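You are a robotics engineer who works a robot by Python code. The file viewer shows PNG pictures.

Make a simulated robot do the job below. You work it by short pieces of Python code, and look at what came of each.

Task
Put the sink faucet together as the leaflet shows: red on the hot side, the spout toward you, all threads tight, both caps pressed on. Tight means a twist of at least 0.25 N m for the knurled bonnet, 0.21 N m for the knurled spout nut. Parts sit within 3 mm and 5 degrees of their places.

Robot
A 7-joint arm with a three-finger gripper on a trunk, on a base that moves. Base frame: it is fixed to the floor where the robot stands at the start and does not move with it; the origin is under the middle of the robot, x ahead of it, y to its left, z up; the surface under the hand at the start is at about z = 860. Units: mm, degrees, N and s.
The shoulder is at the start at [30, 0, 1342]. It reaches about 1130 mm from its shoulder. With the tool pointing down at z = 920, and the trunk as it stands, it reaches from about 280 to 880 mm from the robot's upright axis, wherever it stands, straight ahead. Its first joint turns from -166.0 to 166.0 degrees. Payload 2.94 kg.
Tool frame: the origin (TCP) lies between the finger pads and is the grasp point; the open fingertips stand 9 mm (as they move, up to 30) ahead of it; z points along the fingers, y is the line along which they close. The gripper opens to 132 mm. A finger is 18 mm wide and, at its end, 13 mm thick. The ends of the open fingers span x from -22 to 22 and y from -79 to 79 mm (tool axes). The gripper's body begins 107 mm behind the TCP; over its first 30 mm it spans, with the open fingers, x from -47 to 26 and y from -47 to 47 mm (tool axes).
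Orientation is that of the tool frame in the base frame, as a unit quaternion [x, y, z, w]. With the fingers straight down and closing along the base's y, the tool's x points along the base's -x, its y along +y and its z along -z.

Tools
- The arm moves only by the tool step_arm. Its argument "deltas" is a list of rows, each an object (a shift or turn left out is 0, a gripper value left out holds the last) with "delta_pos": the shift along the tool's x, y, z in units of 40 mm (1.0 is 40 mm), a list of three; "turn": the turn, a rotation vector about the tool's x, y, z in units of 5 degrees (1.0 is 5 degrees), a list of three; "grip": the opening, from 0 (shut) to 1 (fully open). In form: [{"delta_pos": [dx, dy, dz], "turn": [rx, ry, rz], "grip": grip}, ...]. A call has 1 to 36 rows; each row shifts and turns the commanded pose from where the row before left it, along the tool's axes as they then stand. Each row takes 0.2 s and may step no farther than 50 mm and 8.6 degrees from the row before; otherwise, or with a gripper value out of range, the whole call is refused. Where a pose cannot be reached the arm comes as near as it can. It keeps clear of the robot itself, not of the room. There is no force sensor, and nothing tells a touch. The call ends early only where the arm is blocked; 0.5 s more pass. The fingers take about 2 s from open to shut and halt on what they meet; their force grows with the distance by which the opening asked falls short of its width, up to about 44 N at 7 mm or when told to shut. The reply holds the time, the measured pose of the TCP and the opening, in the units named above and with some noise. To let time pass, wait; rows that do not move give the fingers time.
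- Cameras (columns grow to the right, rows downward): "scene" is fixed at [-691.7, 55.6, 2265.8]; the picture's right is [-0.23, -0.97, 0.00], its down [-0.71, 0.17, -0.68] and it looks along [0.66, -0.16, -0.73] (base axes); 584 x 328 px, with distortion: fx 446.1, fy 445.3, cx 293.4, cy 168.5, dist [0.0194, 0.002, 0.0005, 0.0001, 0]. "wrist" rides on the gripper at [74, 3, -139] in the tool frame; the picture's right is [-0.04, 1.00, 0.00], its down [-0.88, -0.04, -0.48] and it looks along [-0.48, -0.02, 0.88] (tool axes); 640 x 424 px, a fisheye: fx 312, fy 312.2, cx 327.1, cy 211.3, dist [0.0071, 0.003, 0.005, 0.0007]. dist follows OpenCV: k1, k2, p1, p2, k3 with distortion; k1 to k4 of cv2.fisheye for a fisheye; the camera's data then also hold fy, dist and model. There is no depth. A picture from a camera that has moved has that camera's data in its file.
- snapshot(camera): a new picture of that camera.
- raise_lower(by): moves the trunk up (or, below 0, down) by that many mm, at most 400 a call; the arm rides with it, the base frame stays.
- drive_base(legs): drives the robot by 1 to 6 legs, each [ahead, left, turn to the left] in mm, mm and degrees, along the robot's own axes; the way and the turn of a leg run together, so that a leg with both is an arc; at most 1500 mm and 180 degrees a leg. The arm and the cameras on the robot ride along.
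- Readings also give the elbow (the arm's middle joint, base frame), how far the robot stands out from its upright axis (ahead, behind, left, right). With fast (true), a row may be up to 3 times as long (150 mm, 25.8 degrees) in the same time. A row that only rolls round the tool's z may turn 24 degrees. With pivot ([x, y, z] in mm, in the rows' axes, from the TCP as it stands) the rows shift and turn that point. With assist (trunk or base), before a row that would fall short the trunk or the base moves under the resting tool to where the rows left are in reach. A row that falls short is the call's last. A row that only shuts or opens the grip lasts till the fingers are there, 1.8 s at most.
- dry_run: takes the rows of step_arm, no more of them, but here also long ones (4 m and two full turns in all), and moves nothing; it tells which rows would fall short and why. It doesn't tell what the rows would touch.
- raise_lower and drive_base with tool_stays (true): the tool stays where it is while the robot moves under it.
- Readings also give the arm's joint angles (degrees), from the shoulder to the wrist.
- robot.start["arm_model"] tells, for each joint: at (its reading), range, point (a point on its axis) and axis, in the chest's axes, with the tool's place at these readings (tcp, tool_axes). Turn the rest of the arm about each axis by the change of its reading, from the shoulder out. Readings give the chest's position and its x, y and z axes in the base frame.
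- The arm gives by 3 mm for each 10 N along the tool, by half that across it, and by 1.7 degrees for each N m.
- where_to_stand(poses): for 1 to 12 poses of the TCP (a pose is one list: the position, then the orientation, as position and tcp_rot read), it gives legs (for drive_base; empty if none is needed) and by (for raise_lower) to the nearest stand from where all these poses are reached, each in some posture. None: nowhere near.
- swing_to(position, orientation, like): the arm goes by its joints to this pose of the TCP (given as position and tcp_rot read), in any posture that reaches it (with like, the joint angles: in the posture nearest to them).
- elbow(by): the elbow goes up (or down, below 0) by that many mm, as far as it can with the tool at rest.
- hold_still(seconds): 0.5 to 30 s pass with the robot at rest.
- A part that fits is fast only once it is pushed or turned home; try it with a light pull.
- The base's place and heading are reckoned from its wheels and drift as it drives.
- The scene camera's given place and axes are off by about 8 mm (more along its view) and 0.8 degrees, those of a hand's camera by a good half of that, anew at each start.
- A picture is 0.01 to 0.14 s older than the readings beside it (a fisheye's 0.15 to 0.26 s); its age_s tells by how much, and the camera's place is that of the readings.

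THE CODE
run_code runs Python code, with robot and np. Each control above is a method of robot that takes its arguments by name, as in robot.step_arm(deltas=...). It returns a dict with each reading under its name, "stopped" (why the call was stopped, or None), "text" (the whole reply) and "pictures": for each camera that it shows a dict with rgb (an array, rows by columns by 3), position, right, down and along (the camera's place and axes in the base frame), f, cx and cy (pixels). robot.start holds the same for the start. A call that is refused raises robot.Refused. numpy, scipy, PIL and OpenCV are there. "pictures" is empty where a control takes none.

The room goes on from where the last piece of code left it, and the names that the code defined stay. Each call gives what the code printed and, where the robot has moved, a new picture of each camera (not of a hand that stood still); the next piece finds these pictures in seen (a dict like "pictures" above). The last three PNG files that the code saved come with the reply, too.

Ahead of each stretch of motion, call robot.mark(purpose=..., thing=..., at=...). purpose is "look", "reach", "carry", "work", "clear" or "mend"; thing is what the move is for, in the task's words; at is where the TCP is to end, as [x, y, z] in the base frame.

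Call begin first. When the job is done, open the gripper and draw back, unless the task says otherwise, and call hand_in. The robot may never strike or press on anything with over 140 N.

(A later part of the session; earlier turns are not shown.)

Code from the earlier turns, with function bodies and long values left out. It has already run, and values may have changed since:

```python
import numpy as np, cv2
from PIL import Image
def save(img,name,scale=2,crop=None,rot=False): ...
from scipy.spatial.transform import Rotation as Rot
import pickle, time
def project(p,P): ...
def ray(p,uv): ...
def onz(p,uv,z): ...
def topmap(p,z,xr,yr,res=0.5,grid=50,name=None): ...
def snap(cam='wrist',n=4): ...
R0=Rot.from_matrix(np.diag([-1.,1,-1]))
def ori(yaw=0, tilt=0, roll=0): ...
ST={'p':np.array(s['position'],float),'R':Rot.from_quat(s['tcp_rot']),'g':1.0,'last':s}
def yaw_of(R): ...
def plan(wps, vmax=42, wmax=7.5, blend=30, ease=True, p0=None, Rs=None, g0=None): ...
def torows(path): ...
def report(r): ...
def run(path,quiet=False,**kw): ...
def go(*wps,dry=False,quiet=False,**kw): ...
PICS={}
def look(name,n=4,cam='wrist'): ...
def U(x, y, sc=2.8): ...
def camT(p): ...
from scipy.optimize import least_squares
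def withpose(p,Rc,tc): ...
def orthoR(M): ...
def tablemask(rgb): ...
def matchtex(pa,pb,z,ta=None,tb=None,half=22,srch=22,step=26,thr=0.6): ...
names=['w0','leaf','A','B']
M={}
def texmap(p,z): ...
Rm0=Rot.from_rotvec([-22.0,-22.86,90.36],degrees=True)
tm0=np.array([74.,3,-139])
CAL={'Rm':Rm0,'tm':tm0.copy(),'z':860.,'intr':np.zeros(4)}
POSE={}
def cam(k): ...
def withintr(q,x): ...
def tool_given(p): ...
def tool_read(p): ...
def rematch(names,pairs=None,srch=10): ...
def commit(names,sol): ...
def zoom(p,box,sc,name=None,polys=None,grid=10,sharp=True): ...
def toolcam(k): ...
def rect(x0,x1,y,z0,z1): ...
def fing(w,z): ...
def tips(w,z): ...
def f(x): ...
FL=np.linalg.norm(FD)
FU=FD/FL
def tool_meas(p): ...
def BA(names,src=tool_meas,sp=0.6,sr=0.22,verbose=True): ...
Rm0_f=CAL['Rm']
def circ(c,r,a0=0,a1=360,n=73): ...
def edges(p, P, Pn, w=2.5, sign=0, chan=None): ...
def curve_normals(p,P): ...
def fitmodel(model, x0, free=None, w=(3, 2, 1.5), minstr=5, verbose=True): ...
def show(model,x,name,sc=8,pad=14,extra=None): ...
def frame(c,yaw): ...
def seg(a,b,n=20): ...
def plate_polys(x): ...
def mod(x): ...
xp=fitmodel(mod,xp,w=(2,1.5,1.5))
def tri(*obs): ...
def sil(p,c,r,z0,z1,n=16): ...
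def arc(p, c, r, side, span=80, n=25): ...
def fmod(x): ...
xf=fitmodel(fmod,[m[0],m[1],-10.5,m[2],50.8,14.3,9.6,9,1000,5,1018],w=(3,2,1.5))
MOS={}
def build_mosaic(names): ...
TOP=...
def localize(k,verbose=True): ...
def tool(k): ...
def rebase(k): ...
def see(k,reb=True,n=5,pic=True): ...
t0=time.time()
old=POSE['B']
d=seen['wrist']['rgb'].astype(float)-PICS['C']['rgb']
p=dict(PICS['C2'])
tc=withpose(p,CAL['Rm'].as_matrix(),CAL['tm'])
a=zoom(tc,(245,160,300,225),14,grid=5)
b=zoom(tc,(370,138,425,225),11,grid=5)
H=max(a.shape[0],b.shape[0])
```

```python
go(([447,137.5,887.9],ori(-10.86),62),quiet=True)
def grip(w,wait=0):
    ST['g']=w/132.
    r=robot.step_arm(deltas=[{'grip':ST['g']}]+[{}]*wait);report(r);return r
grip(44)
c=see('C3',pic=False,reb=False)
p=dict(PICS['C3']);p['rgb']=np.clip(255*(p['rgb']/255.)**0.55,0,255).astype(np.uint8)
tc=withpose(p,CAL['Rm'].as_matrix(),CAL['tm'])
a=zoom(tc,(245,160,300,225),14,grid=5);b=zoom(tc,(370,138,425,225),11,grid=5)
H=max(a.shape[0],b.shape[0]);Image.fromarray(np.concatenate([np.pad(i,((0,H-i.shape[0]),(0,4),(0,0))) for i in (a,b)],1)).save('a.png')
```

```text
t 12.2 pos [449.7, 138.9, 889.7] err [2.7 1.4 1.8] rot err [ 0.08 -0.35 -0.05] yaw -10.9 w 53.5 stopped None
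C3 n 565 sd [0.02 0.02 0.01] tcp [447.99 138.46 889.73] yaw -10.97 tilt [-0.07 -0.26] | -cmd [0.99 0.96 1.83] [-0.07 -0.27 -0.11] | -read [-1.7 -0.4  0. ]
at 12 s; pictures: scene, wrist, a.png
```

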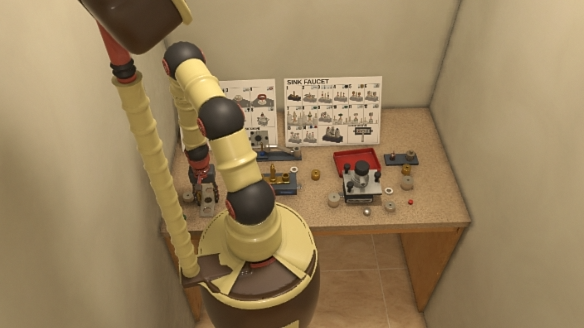

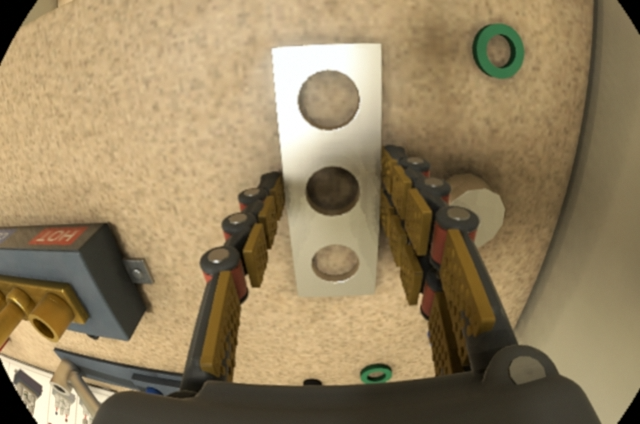

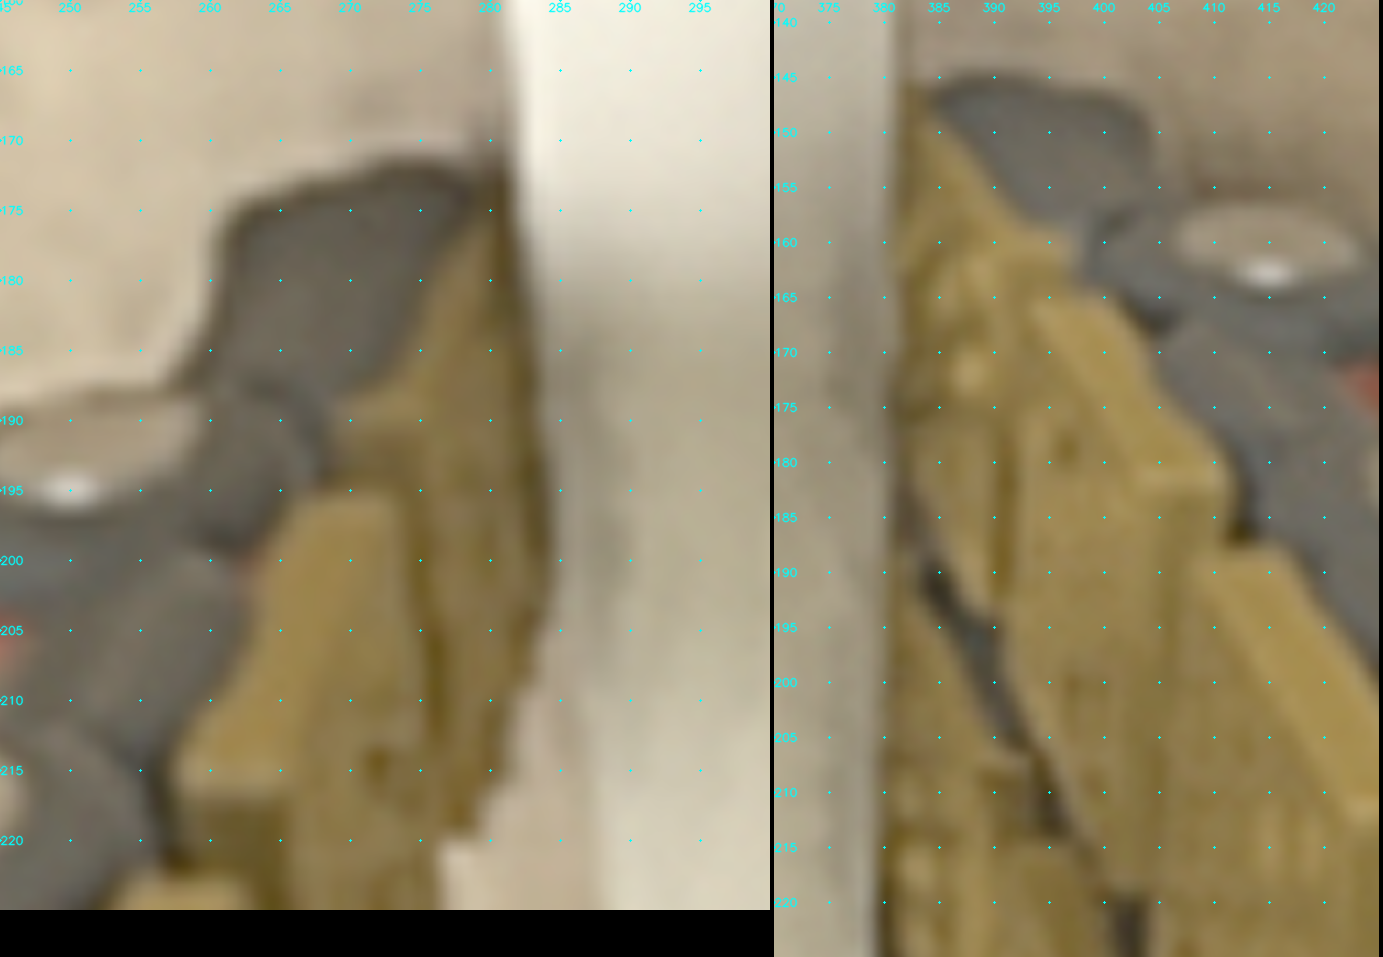

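```python
import inspect
PRI={'al':2.9,'sal':0.4,'sz':0.6}
def BA(names,src=tool_meas,sp=0.7,sr=0.22,verbose=True):
    n=len(names);init=[cam(k) for k in names];Ri=[Rot.from_matrix(camT(c)[0]) for c in init];ti=[camT(c)[1] for c in init]
    meas=[src(PICS[k]) for k in names]
    prs=[(a,b,ray(withpose(PICS[a],np.eye(3),[0,0,0]),m[:,:2]),ray(withpose(PICS[b],np.eye(3),[0,0,0]),m[:,2:4]),m[:,5:6]) for (a,b),m in M.items() if a in names and b in names and len(m)]
    def unpack(x):
        cs=[(Rot.from_rotvec(x[7+6*i:10+6*i],degrees=True)*Ri[i],ti[i]+x[10+6*i:13+6*i]) for i in range(n)]
        return Rot.from_rotvec(x[:3],degrees=True)*Rm0,tm0+x[3:6],860+x[6],cs
    def res(x,split=False):
        Rm,tm,z,cs=unpack(x);ps={k:(cs[i][0].as_matrix(),cs[i][1]) for i,k in enumerate(names)}
        def hit(k,v):
            w=v@ps[k][0].T;return ps[k][1][:2]+w[:,:2]*((z-ps[k][1][2])/w[:,2:3])
        o=[];info={}
        for a,b,va,vb,g in prs:
            d=hit(a,va)-hit(b,vb);info[a,b]=d;o.append((d/(0.1*g)).ravel())
        pr=[]
        for i in range(n):
            T=cs[i][0]*Rm.inv();tp=cs[i][1]-T.apply(tm)
            pr.append(np.r_[tp-meas[i][1],(T*meas[i][0].inv()).as_rotvec(degrees=True)])
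        pr=np.array(pr)
        if split: return info,pr
        o.append((pr/np.r_[[sp]*3,[sr]*3]).ravel())
        d=(Rm0_f*Rm.inv()).apply(np.array([0,0,9.])-tm);al=d@FU
        o.append(np.r_[x[:3]/0.4,(d-al*FU)/0.3,(al-FL-PRI['al'])/PRI['sal'],x[6]/PRI['sz']])
        return np.concatenate(o)
    x0=np.zeros(7+6*n);x0[:3]=(CAL['Rm']*Rm0.inv()).as_rotvec(degrees=True);x0[3:6]=CAL['tm']-tm0;x0[6]=CAL['z']-860
    sol=least_squares(res,x0,loss='soft_l1',f_scale=2,x_scale='jac')
    Rm,tm,z,cs=unpack(sol.x);info,pr=res(sol.x,True)
    sd=np.sqrt(np.diag(np.linalg.pinv(sol.jac.T@sol.jac)))
    if verbose:
        print('mount rot',sol.x[:3],'+-',sd[:3],'t',tm,'+-',sd[3:6],'z',z,sd[6],'rms',np.sqrt((np.concatenate(list(info.values()))**2).mean()))
        for i,(k,q) in enumerate(zip(names,pr)):
            print('  %6s vs read'%k,q.round(2))
    return Rm,tm,z,np.zeros(4),cs
names=['w0','leaf','A','B','C','C3'];rematch(names,srch=6)
old=tool('C3');oldA=POSE['A'][1].copy()
commit(names,BA(names));build_mosaic(names);new=tool('C3');print(old[1],new[1])
dR=new[0]*old[0].inv();ST['p']=new[1]+dR.apply(ST['p']-old[1]);ST['R']=dR*ST['R']
cA,cB,cW,cL=cam('A'),cam('B'),cam('w0'),cam('leaf');Z=CAL['z']
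dl=POSE['A'][1]-oldA
xf[[0,1,3]]+=dl;xf[8]=989+dl[2];xf[10]=1003+dl[2]
xf=fitmodel(fmod,xf,w=(2,1.5,1.5))
cC=cam('C3');xp[:3]+=dl;xp[2]=Z+8
xp=fitmodel(lambda x:[(cC,P) for P in plate_polys(x)],xp,free=[0,1,3,4,5,6,7],w=(3,2,1.5))
T,tp=tool('C3');print('plate in tool',T.inv().apply(xp[:3]-tp),xp[3]-yaw_of(T),'tip',tp[2]-Z)
```

```text
mount rot [-0.0485  0.0438  0.0376] +- [0.09   0.0957 0.128 ] t [  72.2448   -0.1243 -136.4262] +- [0.4014 0.4185 0.365 ] z 860.2557672957462 0.4395361870127895 rms 0.08538420988500482
      w0 vs read [1.38 1.66 0.21 0.05 0.01 0.01]
    leaf vs read [-1.93 -0.66 -1.57  0.11  0.08 -0.08]
       A vs read [ 0.9  -0.48  0.13 -0.11 -0.52  0.1 ]
       B vs read [ 0.66  0.06  0.38  0.04  0.1  -0.04]
       C vs read [-0.68  0.45 -0.2  -0.05  0.14  0.04]
      C3 vs read [-0.65 -0.55  0.19  0.03  0.03  0.  ]
[447.9928 138.4612 889.7345] [449.0479 138.35   889.8932]
fit [ 462.   -128.71  -10.64  934.22   50.98   14.61   10.04    8.68  987.63    5.08  997.33] n 459 mad px 0.12
fit [449.99 138.01 868.26 -10.96  50.8   15.3  158.79  53.4 ] n 335 mad px 0.22
plate in tool [-0.8672 -0.1647 21.6426] 0.03025845466373056 tip 29.637395458204537
at 12 s; pictures: none, as the robot has not moved
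```

```python
FC=xf[:2].copy();FY=xf[2]
robot.mark(purpose='carry',thing='deck plate',at=[462,-128.7,1040])
go(([449,138,935],None),([456,40,1046],ori(45)),([FC[0],FC[1],1042],ori(FY+90)),blend=50)
c=see('D')
```

```text
t 16.1 pos [461.7, -130.5, 1043.3] err [-0.3 -1.8  1.3] rot err [-0.18 -0.15 -0.16] yaw 79.2 w 53.5 stopped None
D n 563 sd [0.07 0.03 0.03] tcp [ 460.   -127.91 1043.08] yaw 79.28 tilt [-0.23 -0.09] | -cmd [-2.    0.8   1.08] [-0.23 -0.1  -0.08] | -read [-1.7  2.6 -0.2]
at 16 s; pictures: scene, wrist, w.png
```

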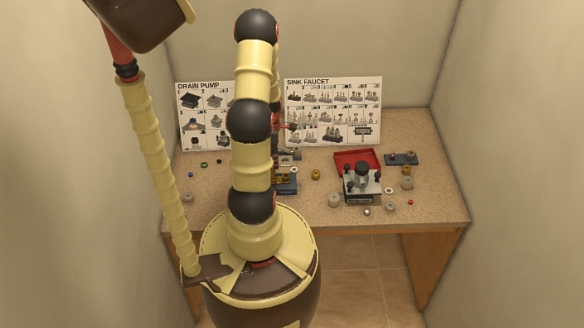

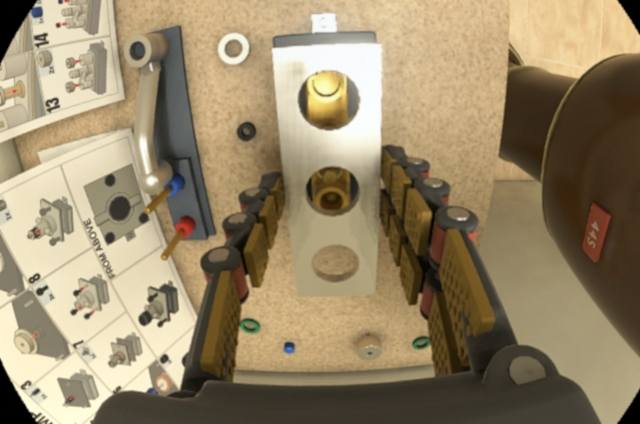

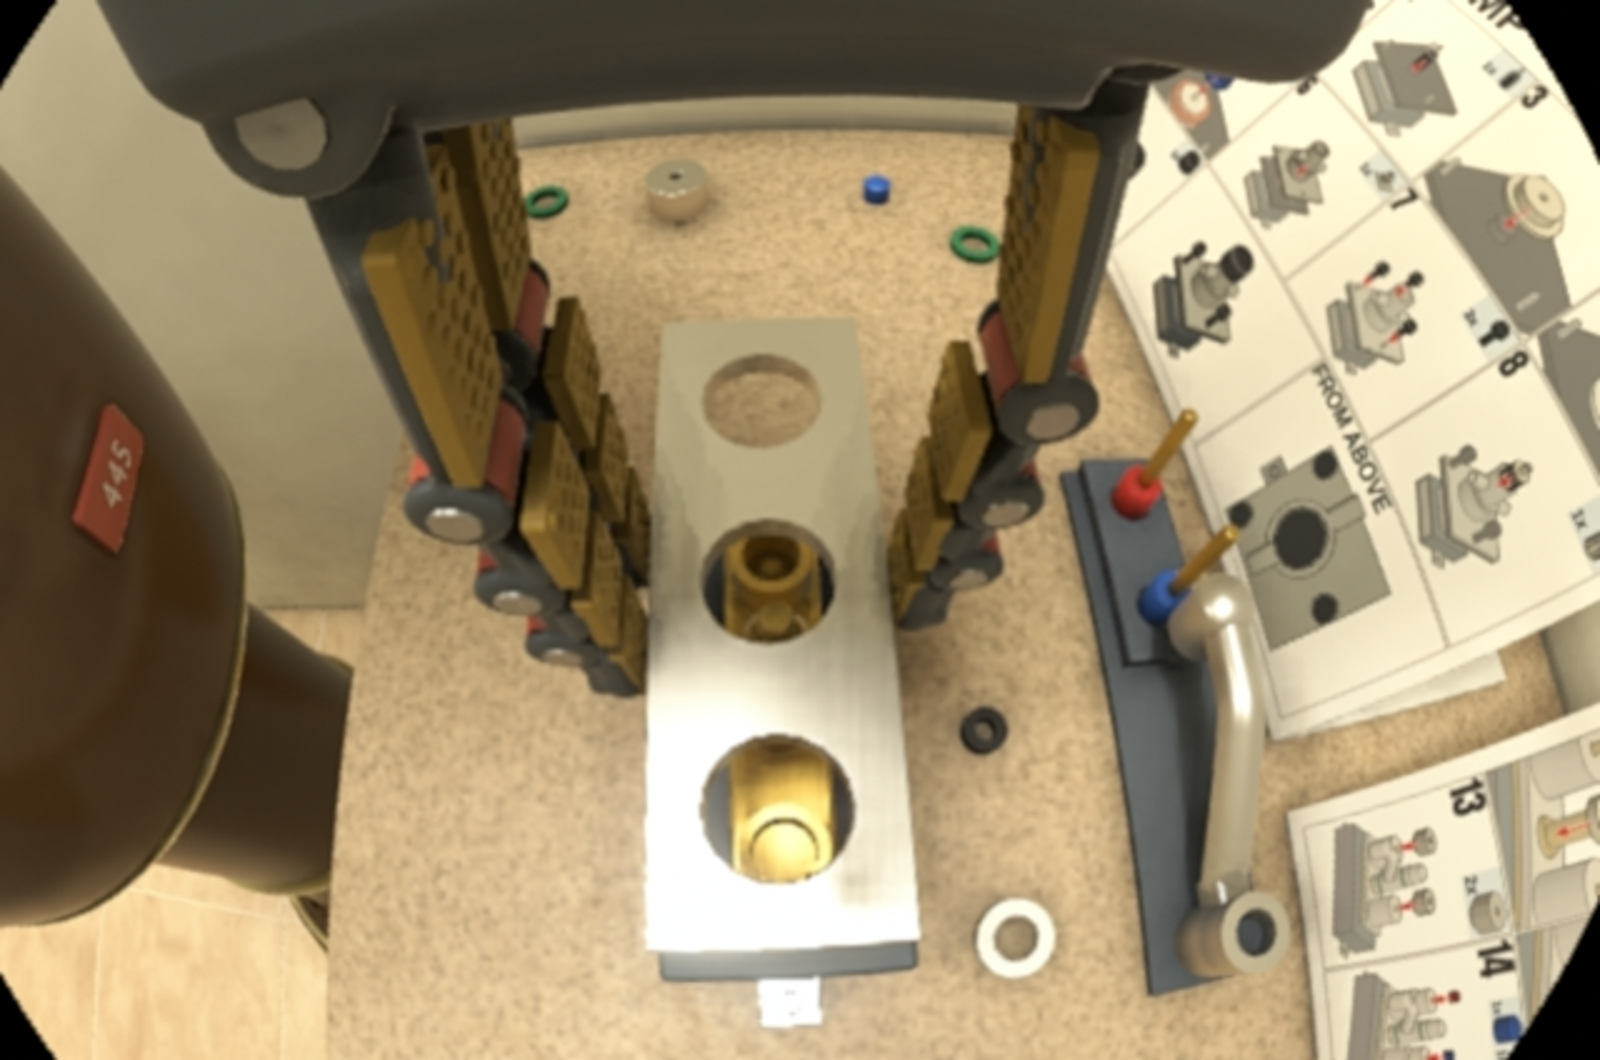

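```python
def inhand_plate(k,x0):
    T,tp=tool(k);c=cam(k)
    def mod(x):
        o=[]
        for P in plate_polys(np.r_[0,0,0,0,x[6:]]):
            Q=(Rot.from_rotvec(x[3:6],degrees=True)*R0).apply(P)+x[:3];o.append((c,T.apply(Q)+tp))
        return o
    return fitmodel(mod,x0,free=[0,1,2,3,4,5],w=(2,1.5)),mod
xh,mod=inhand_plate('C3',np.r_[-0.87,-0.16,21.64,0,0,0,xp[4:]])
xh,mod=inhand_plate('D',xh)
def tcp_for(target,off,R): return np.array(target,float)-R.apply(off)
Rt=ori(FY+90)
go((tcp_for([FC[0],FC[1],934.2+8+7],xh[:3],Rt),Rt),vmax=25)
c=see('D2',pic=False)
xh,mod=inhand_plate('D2',xh)
T,tp=tool('D2');print('plate centre',T.apply(xh[:3])+tp,'target',FC,'yaw',yaw_of(T)-xh[5]-90,FY)
F=frame([FC[0],FC[1],0],FY)
zoom(c,(265,50,400,290),4.5,'a.png',polys=[circ(F([0,s_*51,934.2]),r) for s_ in(-1,1) for r in (10,14.6)]+[circ([FC[0],FC[1],1000],4.8),circ([FC[0],FC[1],987],8.7)])
```

```text
fit [ -0.85  -0.15  21.54   0.31   0.53  -0.03  50.8   15.3  158.79  53.4 ] n 336 mad px 0.21
fit [ -0.89  -0.15  21.46  -0.05   0.33   0.06  50.8   15.3  158.79  53.4 ] n 331 mad px 0.20
t 17.6 pos [463.6, -129.7, 970.3] err [ 1.9 -0.1 -0.4] rot err [ 0.41  0.04 -0.08] yaw 79.3 w 53.5 stopped None
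D2 n 537 sd [0.05 0.03 0.02] tcp [ 461.36 -128.27  970.44] yaw 79.27 tilt [0.4  0.15] | -cmd [-0.32  1.29 -0.22] [ 0.4   0.15 -0.1 ] | -read [-2.2  1.4  0.1]
fit [ -0.83  -0.17  21.29   0.35   0.38   0.06  50.8   15.3  158.79  53.4 ] n 321 mad px 0.25
plate centre [ 461.6278 -127.3441  949.1562] target [ 461.9962 -128.7114] yaw -10.792157686305885 -10.635041489485848
at 18 s; pictures: scene, wrist, a.png
```

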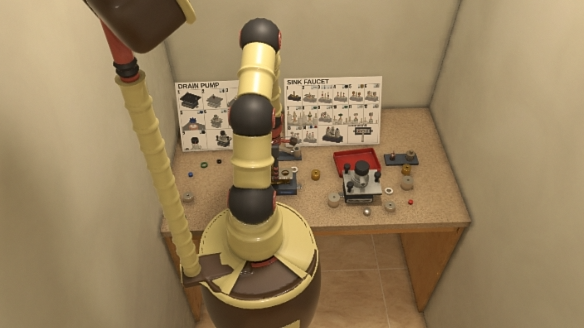

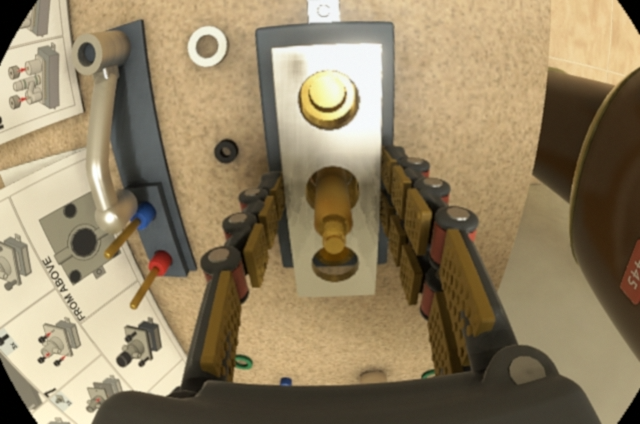

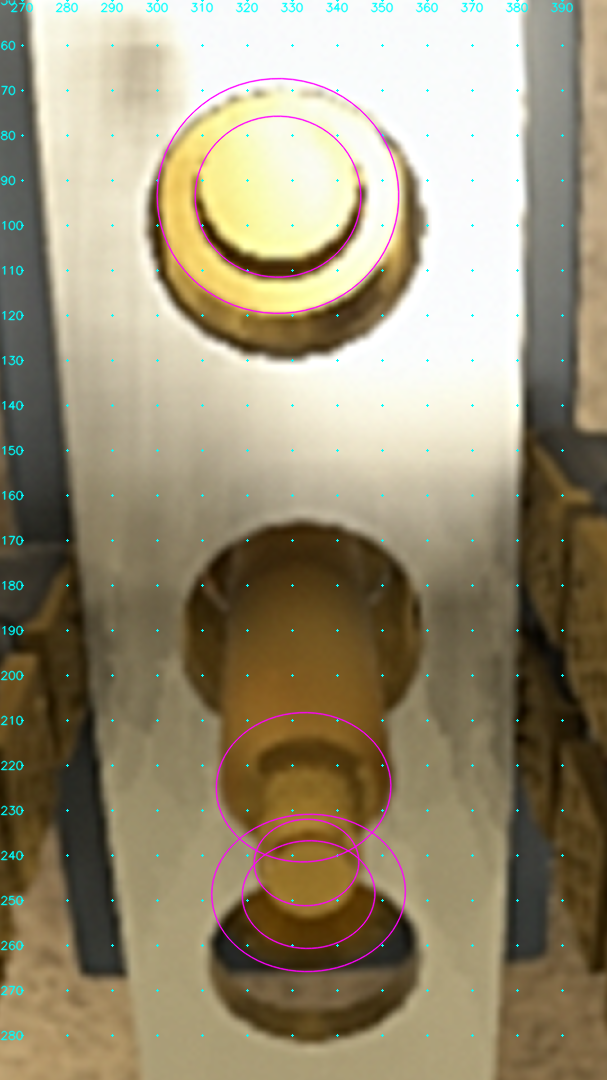

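```python
def joints(): print('   j',ST['last']['joint angles'],'chest',ST['last']['chest position'],ST['last']['chest axes'][2])
for k in ('C','C2','C3','D','D2'): print(k,PICS[k]['read']['joint angles'],PICS[k]['read']['chest position'],PICS[k]['read']['chest axes'][2])
go((ST['p']+[0.37,-1.37,-5.5],None));joints()
c=see('D3',pic=False,reb=False)
T,tp=tool('D3');print('plate centre',T.apply(xh[:3])+tp,'target',FC)
```

```text
C [-17.8, 35.0, 33.3, 106.2, 2.7, 5.1, 25.9] [6.8, 4.4, 1345.9] [0.0047, 0.0021, 1.0]
C2 [-17.8, 35.6, 33.4, 105.7, 2.6, 4.9, 26.0] [7.1, 4.6, 1345.9] [0.0049, 0.0023, 1.0]
C3 [-18.2, 36.2, 33.0, 105.6, -1.2, 4.5, 30.4] [6.3, 3.3, 1346.4] [0.004, 0.0024, 1.0]
D [16.8, 18.8, 26.7, 114.0, -0.3, 20.2, -95.9] [5.5, -0.7, 1346.6] [0.0042, -0.0003, 1.0]
D2 [17.1, 26.7, 30.5, 109.3, 1.8, 13.4, -98.1] [6.0, -0.9, 1346.6] [0.0045, -0.0004, 1.0]
t 18.3 pos [464.0, -131.9, 965.0] err [ 2.3 -2.3  0.1] rot err [ 0.01 -0.1   0.02] yaw 79.3 w 53.5 stopped None
   j [17.2, 27.3, 30.7, 109.0, 1.9, 12.9, -98.4] chest [7.4, -0.3, 1346.7] [0.0047, -0.0005, 1.0]
D3 n 534 sd [0.05 0.03 0.02] tcp [ 462.75 -129.56  965.51] yaw 79.26 tilt [0.37 0.07] | -cmd [1.01 0.08 0.58] [-0.03 -0.07 -0.01] | -read [-1.3  2.3  0.5]
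plate centre [ 463.0376 -128.6441  944.2313] target [ 461.9962 -128.7114]
at 18 s; pictures: scene, wrist
```

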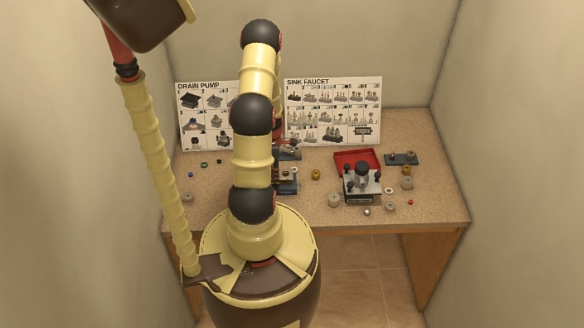

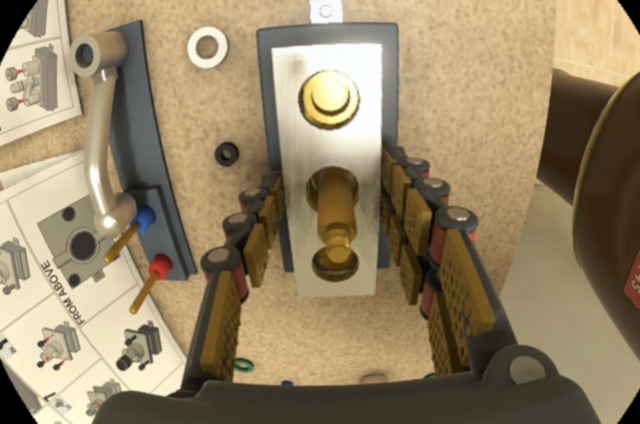

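```python
def zerr(): return ST['last']['position'][2]-ST['p'][2]
go((ST['p']+[-0.8,0,-7],None))
if zerr()<1.8:
    go(([ST['p'][0],ST['p'][1],937.3],None),vmax=10)
c=see('D4',pic=False,reb=False)
xh2,mod=inhand_plate('D4',xh)
T,tp=tool('D4');print('plate centre',T.apply(xh2[:3])+tp,'target',FC)
```

```text
t 19.1 pos [462.9, -132.1, 957.8] err [ 2.  -2.5 -0.1] rot err [ 0.01 -0.1   0.02] yaw 79.3 w 53.5 stopped None
t 20.0 pos [463.5, -131.7, 940.0] err [ 2.6 -2.1  2.7] rot err [ 0.01 -0.1   0.02] yaw 79.3 w 53.5 stopped None
D4 n 489 sd [0.04 0.03 0.02] tcp [ 461.85 -130.07  940.27] yaw 79.23 tilt [0.39 0.11] | -cmd [ 0.92 -0.43  2.97] [-0.01 -0.03 -0.04] | -read [-1.6  1.6  0.3]
fit [ -0.78  -0.16  21.23   0.06   0.24  -0.06  50.8   15.3  158.79  53.4 ] n 238 mad px 0.30
plate centre [ 462.1145 -129.1885  919.0456] target [ 461.9962 -128.7114]
at 20 s; pictures: scene, wrist
```

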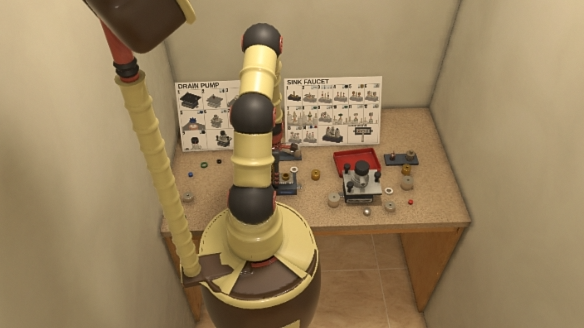

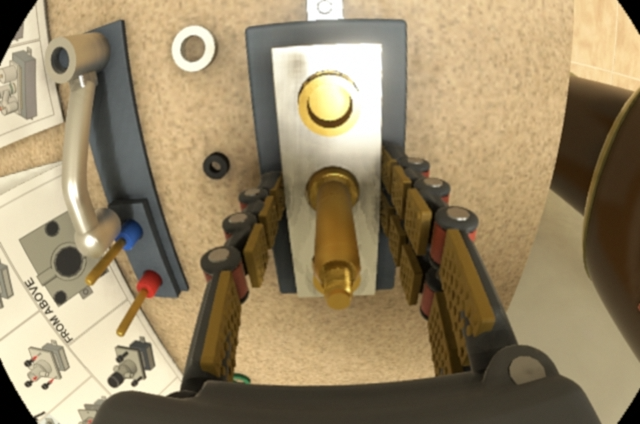

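```python
def bmod(x):
    F=frame([FC[0],FC[1],0],FY);zb,W,L,zc,rc,zk=x;o=[]
    for cc in (cA,cB):
        o+=[(cc,F(seg([-W/2,-L/2+3,zb],[-W/2,L/2-3,zb],30)))]
    o+=[(cB,F(seg([-W/2+2,L/2,zb],[W/2-2,L/2,zb]))),(cB,arc(cB,F([0,51,zb]),14.4,-1,70)),(cB,arc(cB,F([0,0,zb]),rc,-1,60)),(cB,arc(cB,F([0,0,zc]),8.6,-1,60)),(cA,arc(cA,F([0,0,zb]),rc,-1,80)),(cA,arc(cA,F([0,0,zc]),8.6,-1,70)),(cB,F(seg([-W/2+2,L/2,zk],[W/2-2,L/2,zk]))),(cA,F(seg([W/2,-35,zb],[W/2,-15,zb]))),(cA,F(seg([W/2,20,zb],[W/2,35,zb])))]
    return o
xb=fitmodel(bmod,[910.5,37,139,921,14.4,898.5],w=(2,1.5,1.5));show(bmod,xb,'a.png')
cD,cD2,cD4=cam('D'),cam('D2'),cam('D4')
zoom(cD4,(30,15,230,345),4.5,'b.png');zoom(cA,(255,200,480,285),8,'c.png')
```

```text
fit [909.79  35.21 136.65 920.38  14.19 898.69] n 254 mad px 0.26
at 20 s; pictures: a.png, b.png, c.png
```

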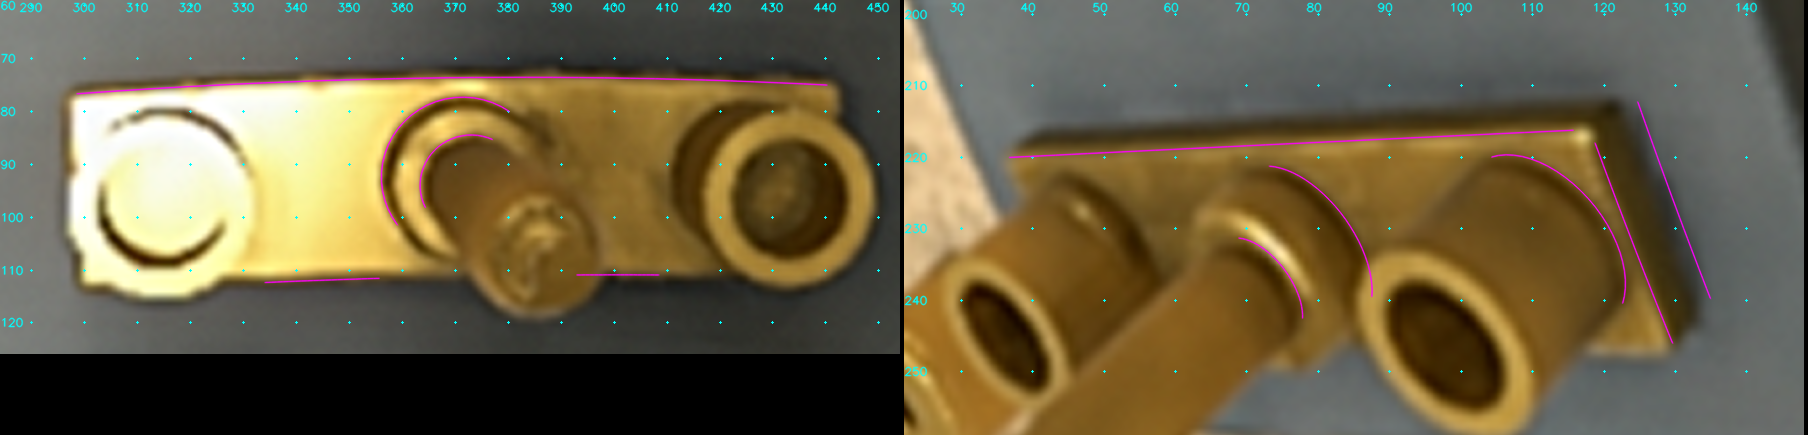

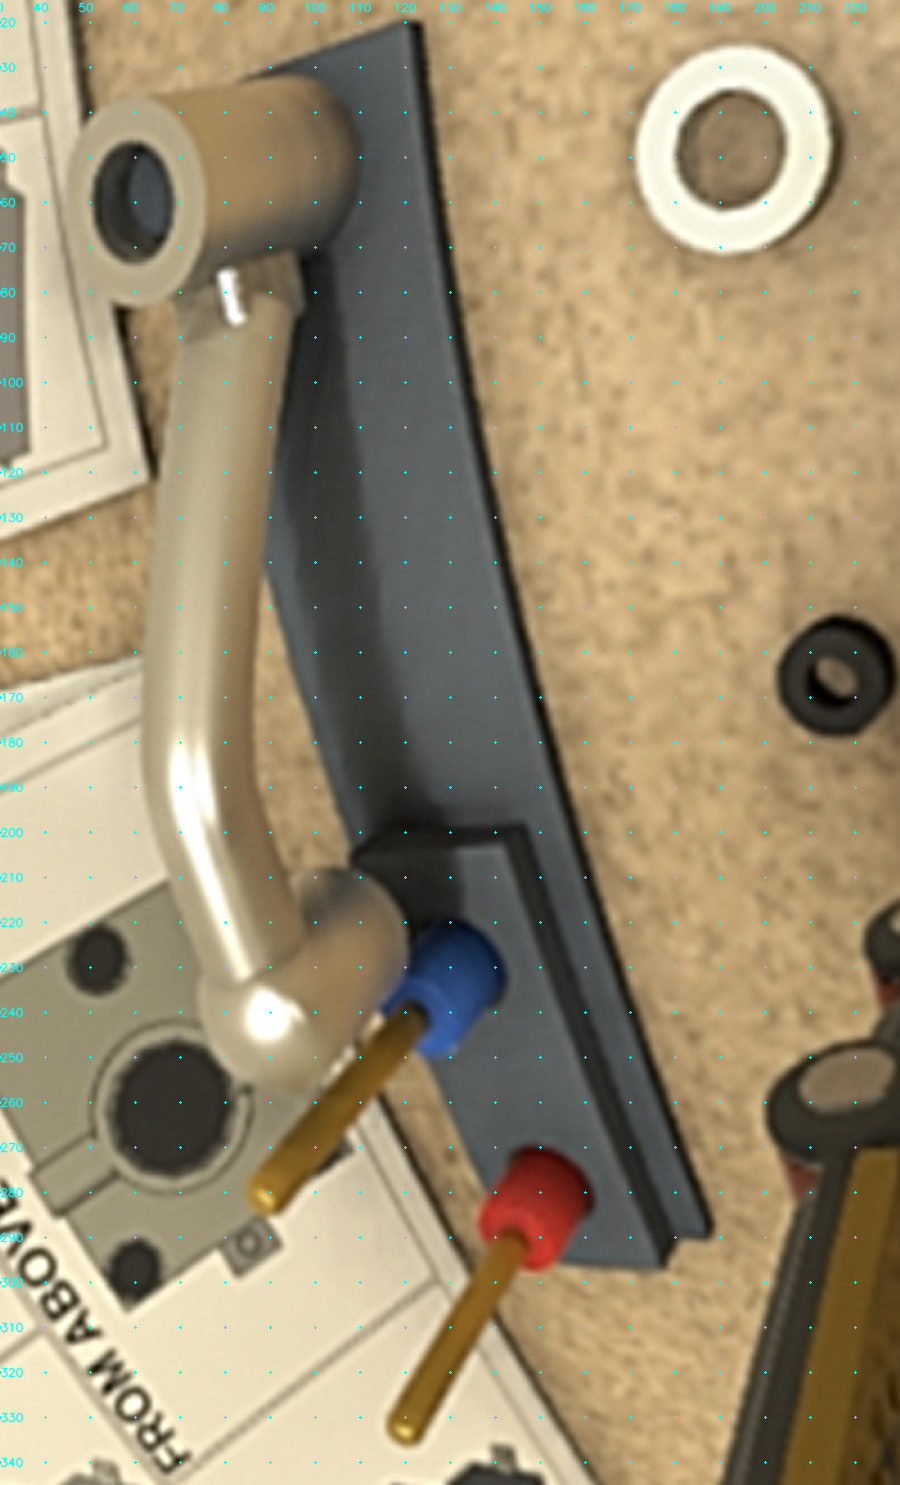

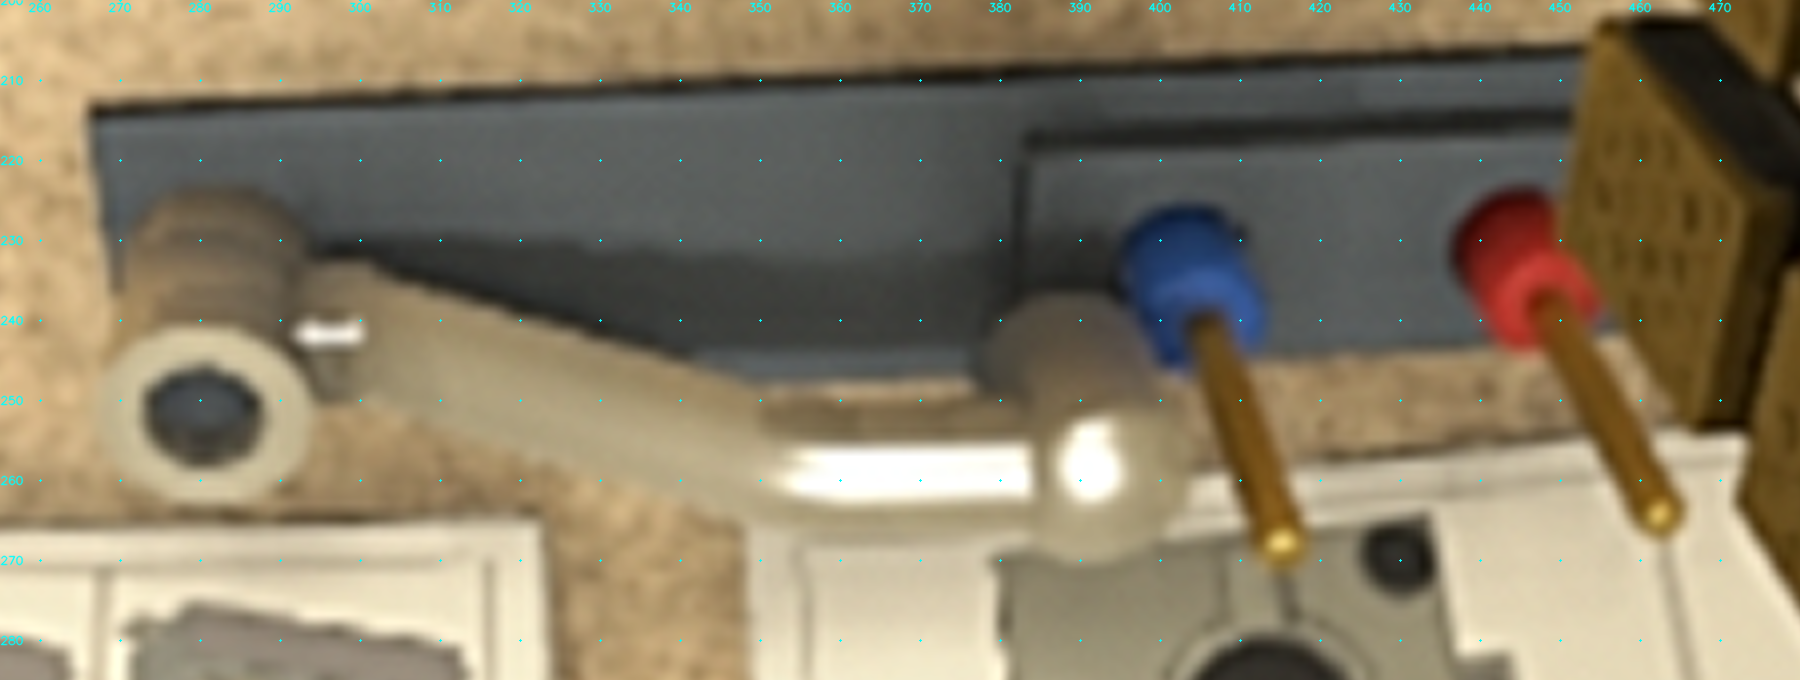

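```python
tb=tri((cA,(415.3,268)),(cD4,(89,281)));tr=tri((cA,(462.5,264.2)),(cD4,(120,333)));print(tb,tr)
print('body tops',tri((cA,(405.5,240)),(cD4,(123,241))),tri((cA,(448,237.5)),(cD4,(145.5,290.5))))
print('hub',tri((cA,(280.5,252)),(cD4,(60,60))));print('nozzle ball',tri((cA,(390.5,258)),(cD4,(89,241.5))))
print('rack top',tri((cA,(383.5,219)),(cD4,(142.5,202.5))),'base',tri((cA,(267,215)),(cD4,(121,20))))
def stem_mod(views,body=True):
    def mod(x):
        o=[];c=x[:2];zt,rr,zb,rb,z0=x[2:7]
        for cc,lo in views:
            o+=[(cc,P) for P in sil(cc,c,rr,zb+lo,zt-4)]+[(cc,arc(cc,[c[0],c[1],zt-1],rr,1,50,7))]
            if body: o+=[(cc,P) for P in sil(cc,c,rb,z0+3,zb-3,8)]+[(cc,arc(cc,[c[0],c[1],z0],rb,-1,60,9))]+[(cc,arc(cc,[c[0],c[1],zb],rb,1,80,13))]
        return o
    return mod
mr=stem_mod([(cA,15),(cD4,15),(cD2,15),(cD,15),(cL,15)])
xr=fitmodel(mr,[*tr[0],3.5,903,9,878]);show(mr,xr,'a.png')
mb=stem_mod([(cA,15),(cD4,35),(cD2,35),(cD,35)])
xbl=fitmodel(mb,[*tb[0],*xr[3:]],free=[0,1,2]);show(mb,xbl,'b.png')
```

```text
(array([ 641.2972, -116.8479,  946.4317]), [array([ 0. , -0.1]), array([-0.1, -0. ])]) (array([650.8814, -63.2158, 946.8717]), [array([ 0.1, -0.1]), array([-0.2, -0. ])])
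body tops (array([ 639.3233, -117.1463,  895.7884]), [array([ 0., -0.]), array([-0.1, -0. ])]) (array([649.6371, -63.6249, 895.2021]), [array([ 0.1, -0.2]), array([-0.2, -0. ])])
hub (array([ 615.0037, -262.7685,  905.4644]), [array([ 0.3, -0.1]), array([-0.3, -0.4])])
nozzle ball (array([ 630.8095, -140.852 ,  934.2042]), [array([-0.,  0.]), array([0.1, 0. ])])
rack top (array([ 615.5337, -137.9185,  877.4429]), [array([ 0. , -0.1]), array([-0.1, -0. ])]) base (array([ 588.9636, -280.2206,  855.7783]), [array([-0.1,  0. ]), array([0.1, 0.1])])
fit [651.33 -63.23 948.39   3.68 903.22   9.44 875.4 ] n 339 mad px 0.14
fit [ 640.72 -117.13  943.76    3.68  903.22    9.44  875.4 ] n 231 mad px 0.16
at 20 s; pictures: a.png, b.png
```

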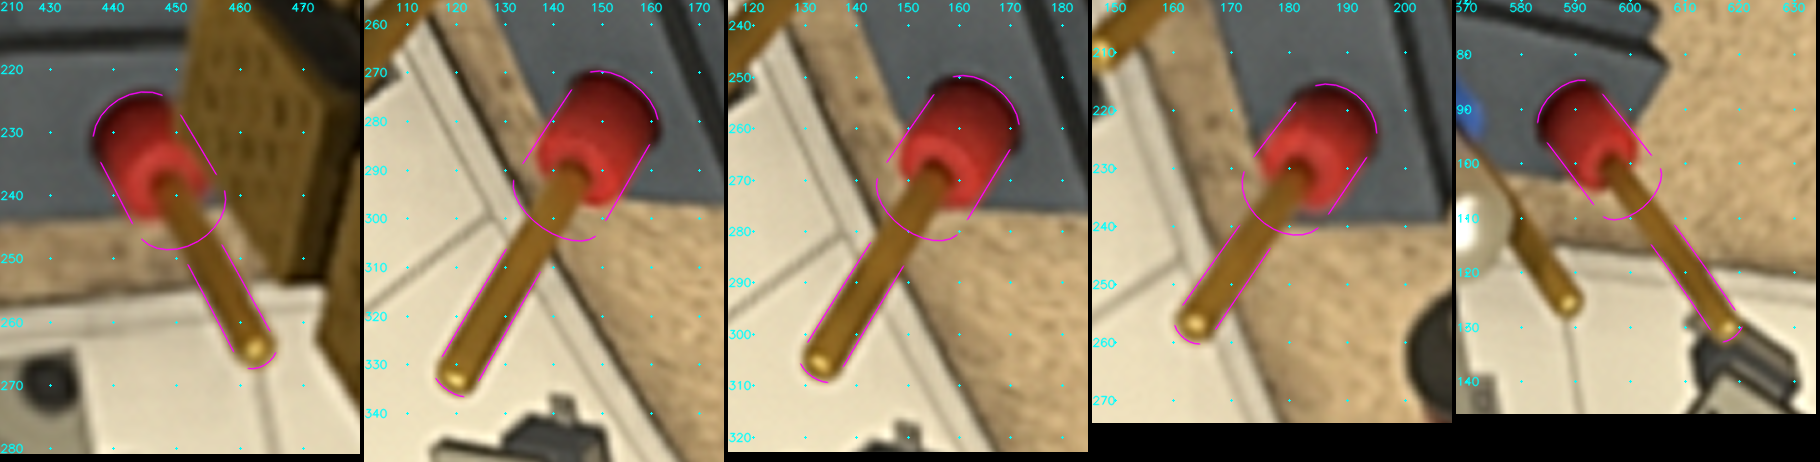

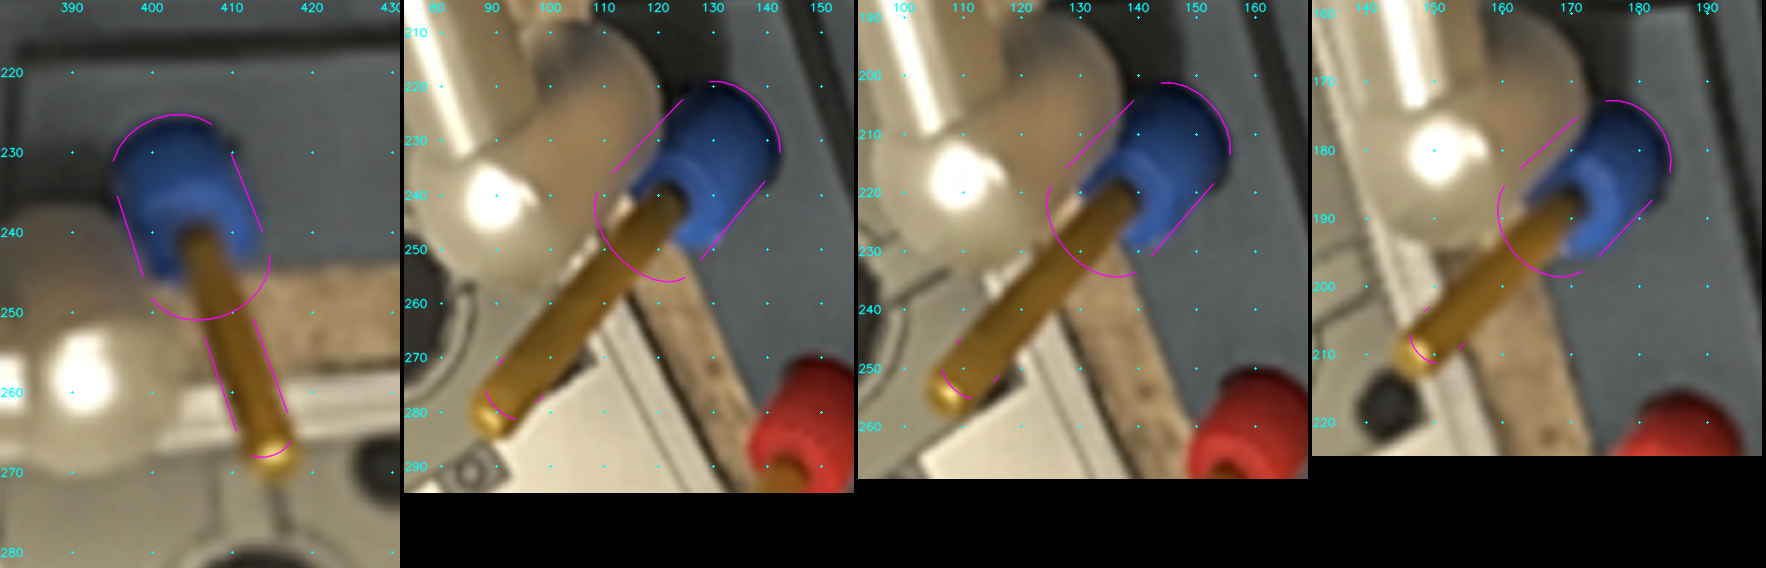

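```python
print('leaflet',tri((cA,(414,291)),(cD4,(68,261.5)))[0],tri((cA,(430,269.5)),(cD4,(59.5,297)))[0],tri((cA,(404,370)),(cD,(119,322)))[0] if 0 else '')
print('corner',onz(cA,(349,256),Z),onz(cA,(470,253),Z))
def nmod(x):
    o=[];c=x[:2];r,z0,z1=x[2:5]
    for cc in (cA,cD4,cD2,cD,cB,cL):
        o+=[(cc,arc(cc,[c[0],c[1],z0],r,-1,75,15))]
        C=np.array([c[0],c[1],z1]);d=C-cc['position'];d/=np.linalg.norm(d);u=np.array([0,0,1.])-d[2]*d;u/=np.linalg.norm(u);v=np.cross(d,u)
        a=np.radians(np.linspace(-60,60,15));o+=[(cc,C+x[5]*(np.outer(np.cos(a),u)+np.outer(np.sin(a),v)))]
    return o
xn=fitmodel(nmod,[633,-141,12,897,923,12]);show(nmod,xn,'a.png')
xbl=fitmodel(mb,[*xbl[:2],948,3.68,893.5,9.3,875.4],free=[0,1]);xr=fitmodel(mr,[*xr[:4],893.5,9.3,875.4])
RED=xr[:2].copy();BLUE=xbl[:2].copy()
robot.mark(purpose='clear',thing='deck plate',at=[462,-129,1040])
ST['p']=ST['p']+[0.5,0,0]
go((ST['p']+[0,0,2],None,64),quiet=True);grip(66)
robot.mark(purpose='reach',thing='red stem',at=[RED[0],RED[1],960])
go(([462,-129,1046],None,66),([RED[0],RED[1],1010],ori(70),32),([RED[0],RED[1],950],ori(70),32),blend=22)
c=see('E')
```

```text
leaflet [ 718.9465 -113.6248  902.7957] [ 630.6872 -117.5248  974.5492] 
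corner [ 672.7014 -190.9545  860.2558] [713.1051 -19.1123 860.2558]
fit [ 630.44 -140.89   10.81  899.75  924.57   11.41] n 102 mad px 0.38
fit [ 640.75 -117.13  948.      3.68  893.5     9.3   875.4 ] n 252 mad px 0.17
fit [651.38 -63.18 948.35   3.67 893.59   9.46 875.35] n 363 mad px 0.13
t 22.4 pos [462.9, -131.1, 939.7] err [ 1.5 -1.5  0.4] rot err [-0.   -0.27  0.02] yaw 79.3 w 69.1 stopped None
t 25.0 pos [651.9, -63.4, 949.5] err [ 0.5 -0.2 -0.5] rot err [-0.09 -0.07  0.3 ] yaw 70.3 w 31.8 stopped None
E n 488 sd [0.04 0.04 0.05] tcp [651.29 -62.58 951.93] yaw 70.22 tilt [-0.02  0.09] | -cmd [-0.1   0.6   1.93] [-0.02  0.09  0.22] | -read [-0.6  0.8  2.4]
at 25 s; pictures: scene, wrist, a.png, w.png
```

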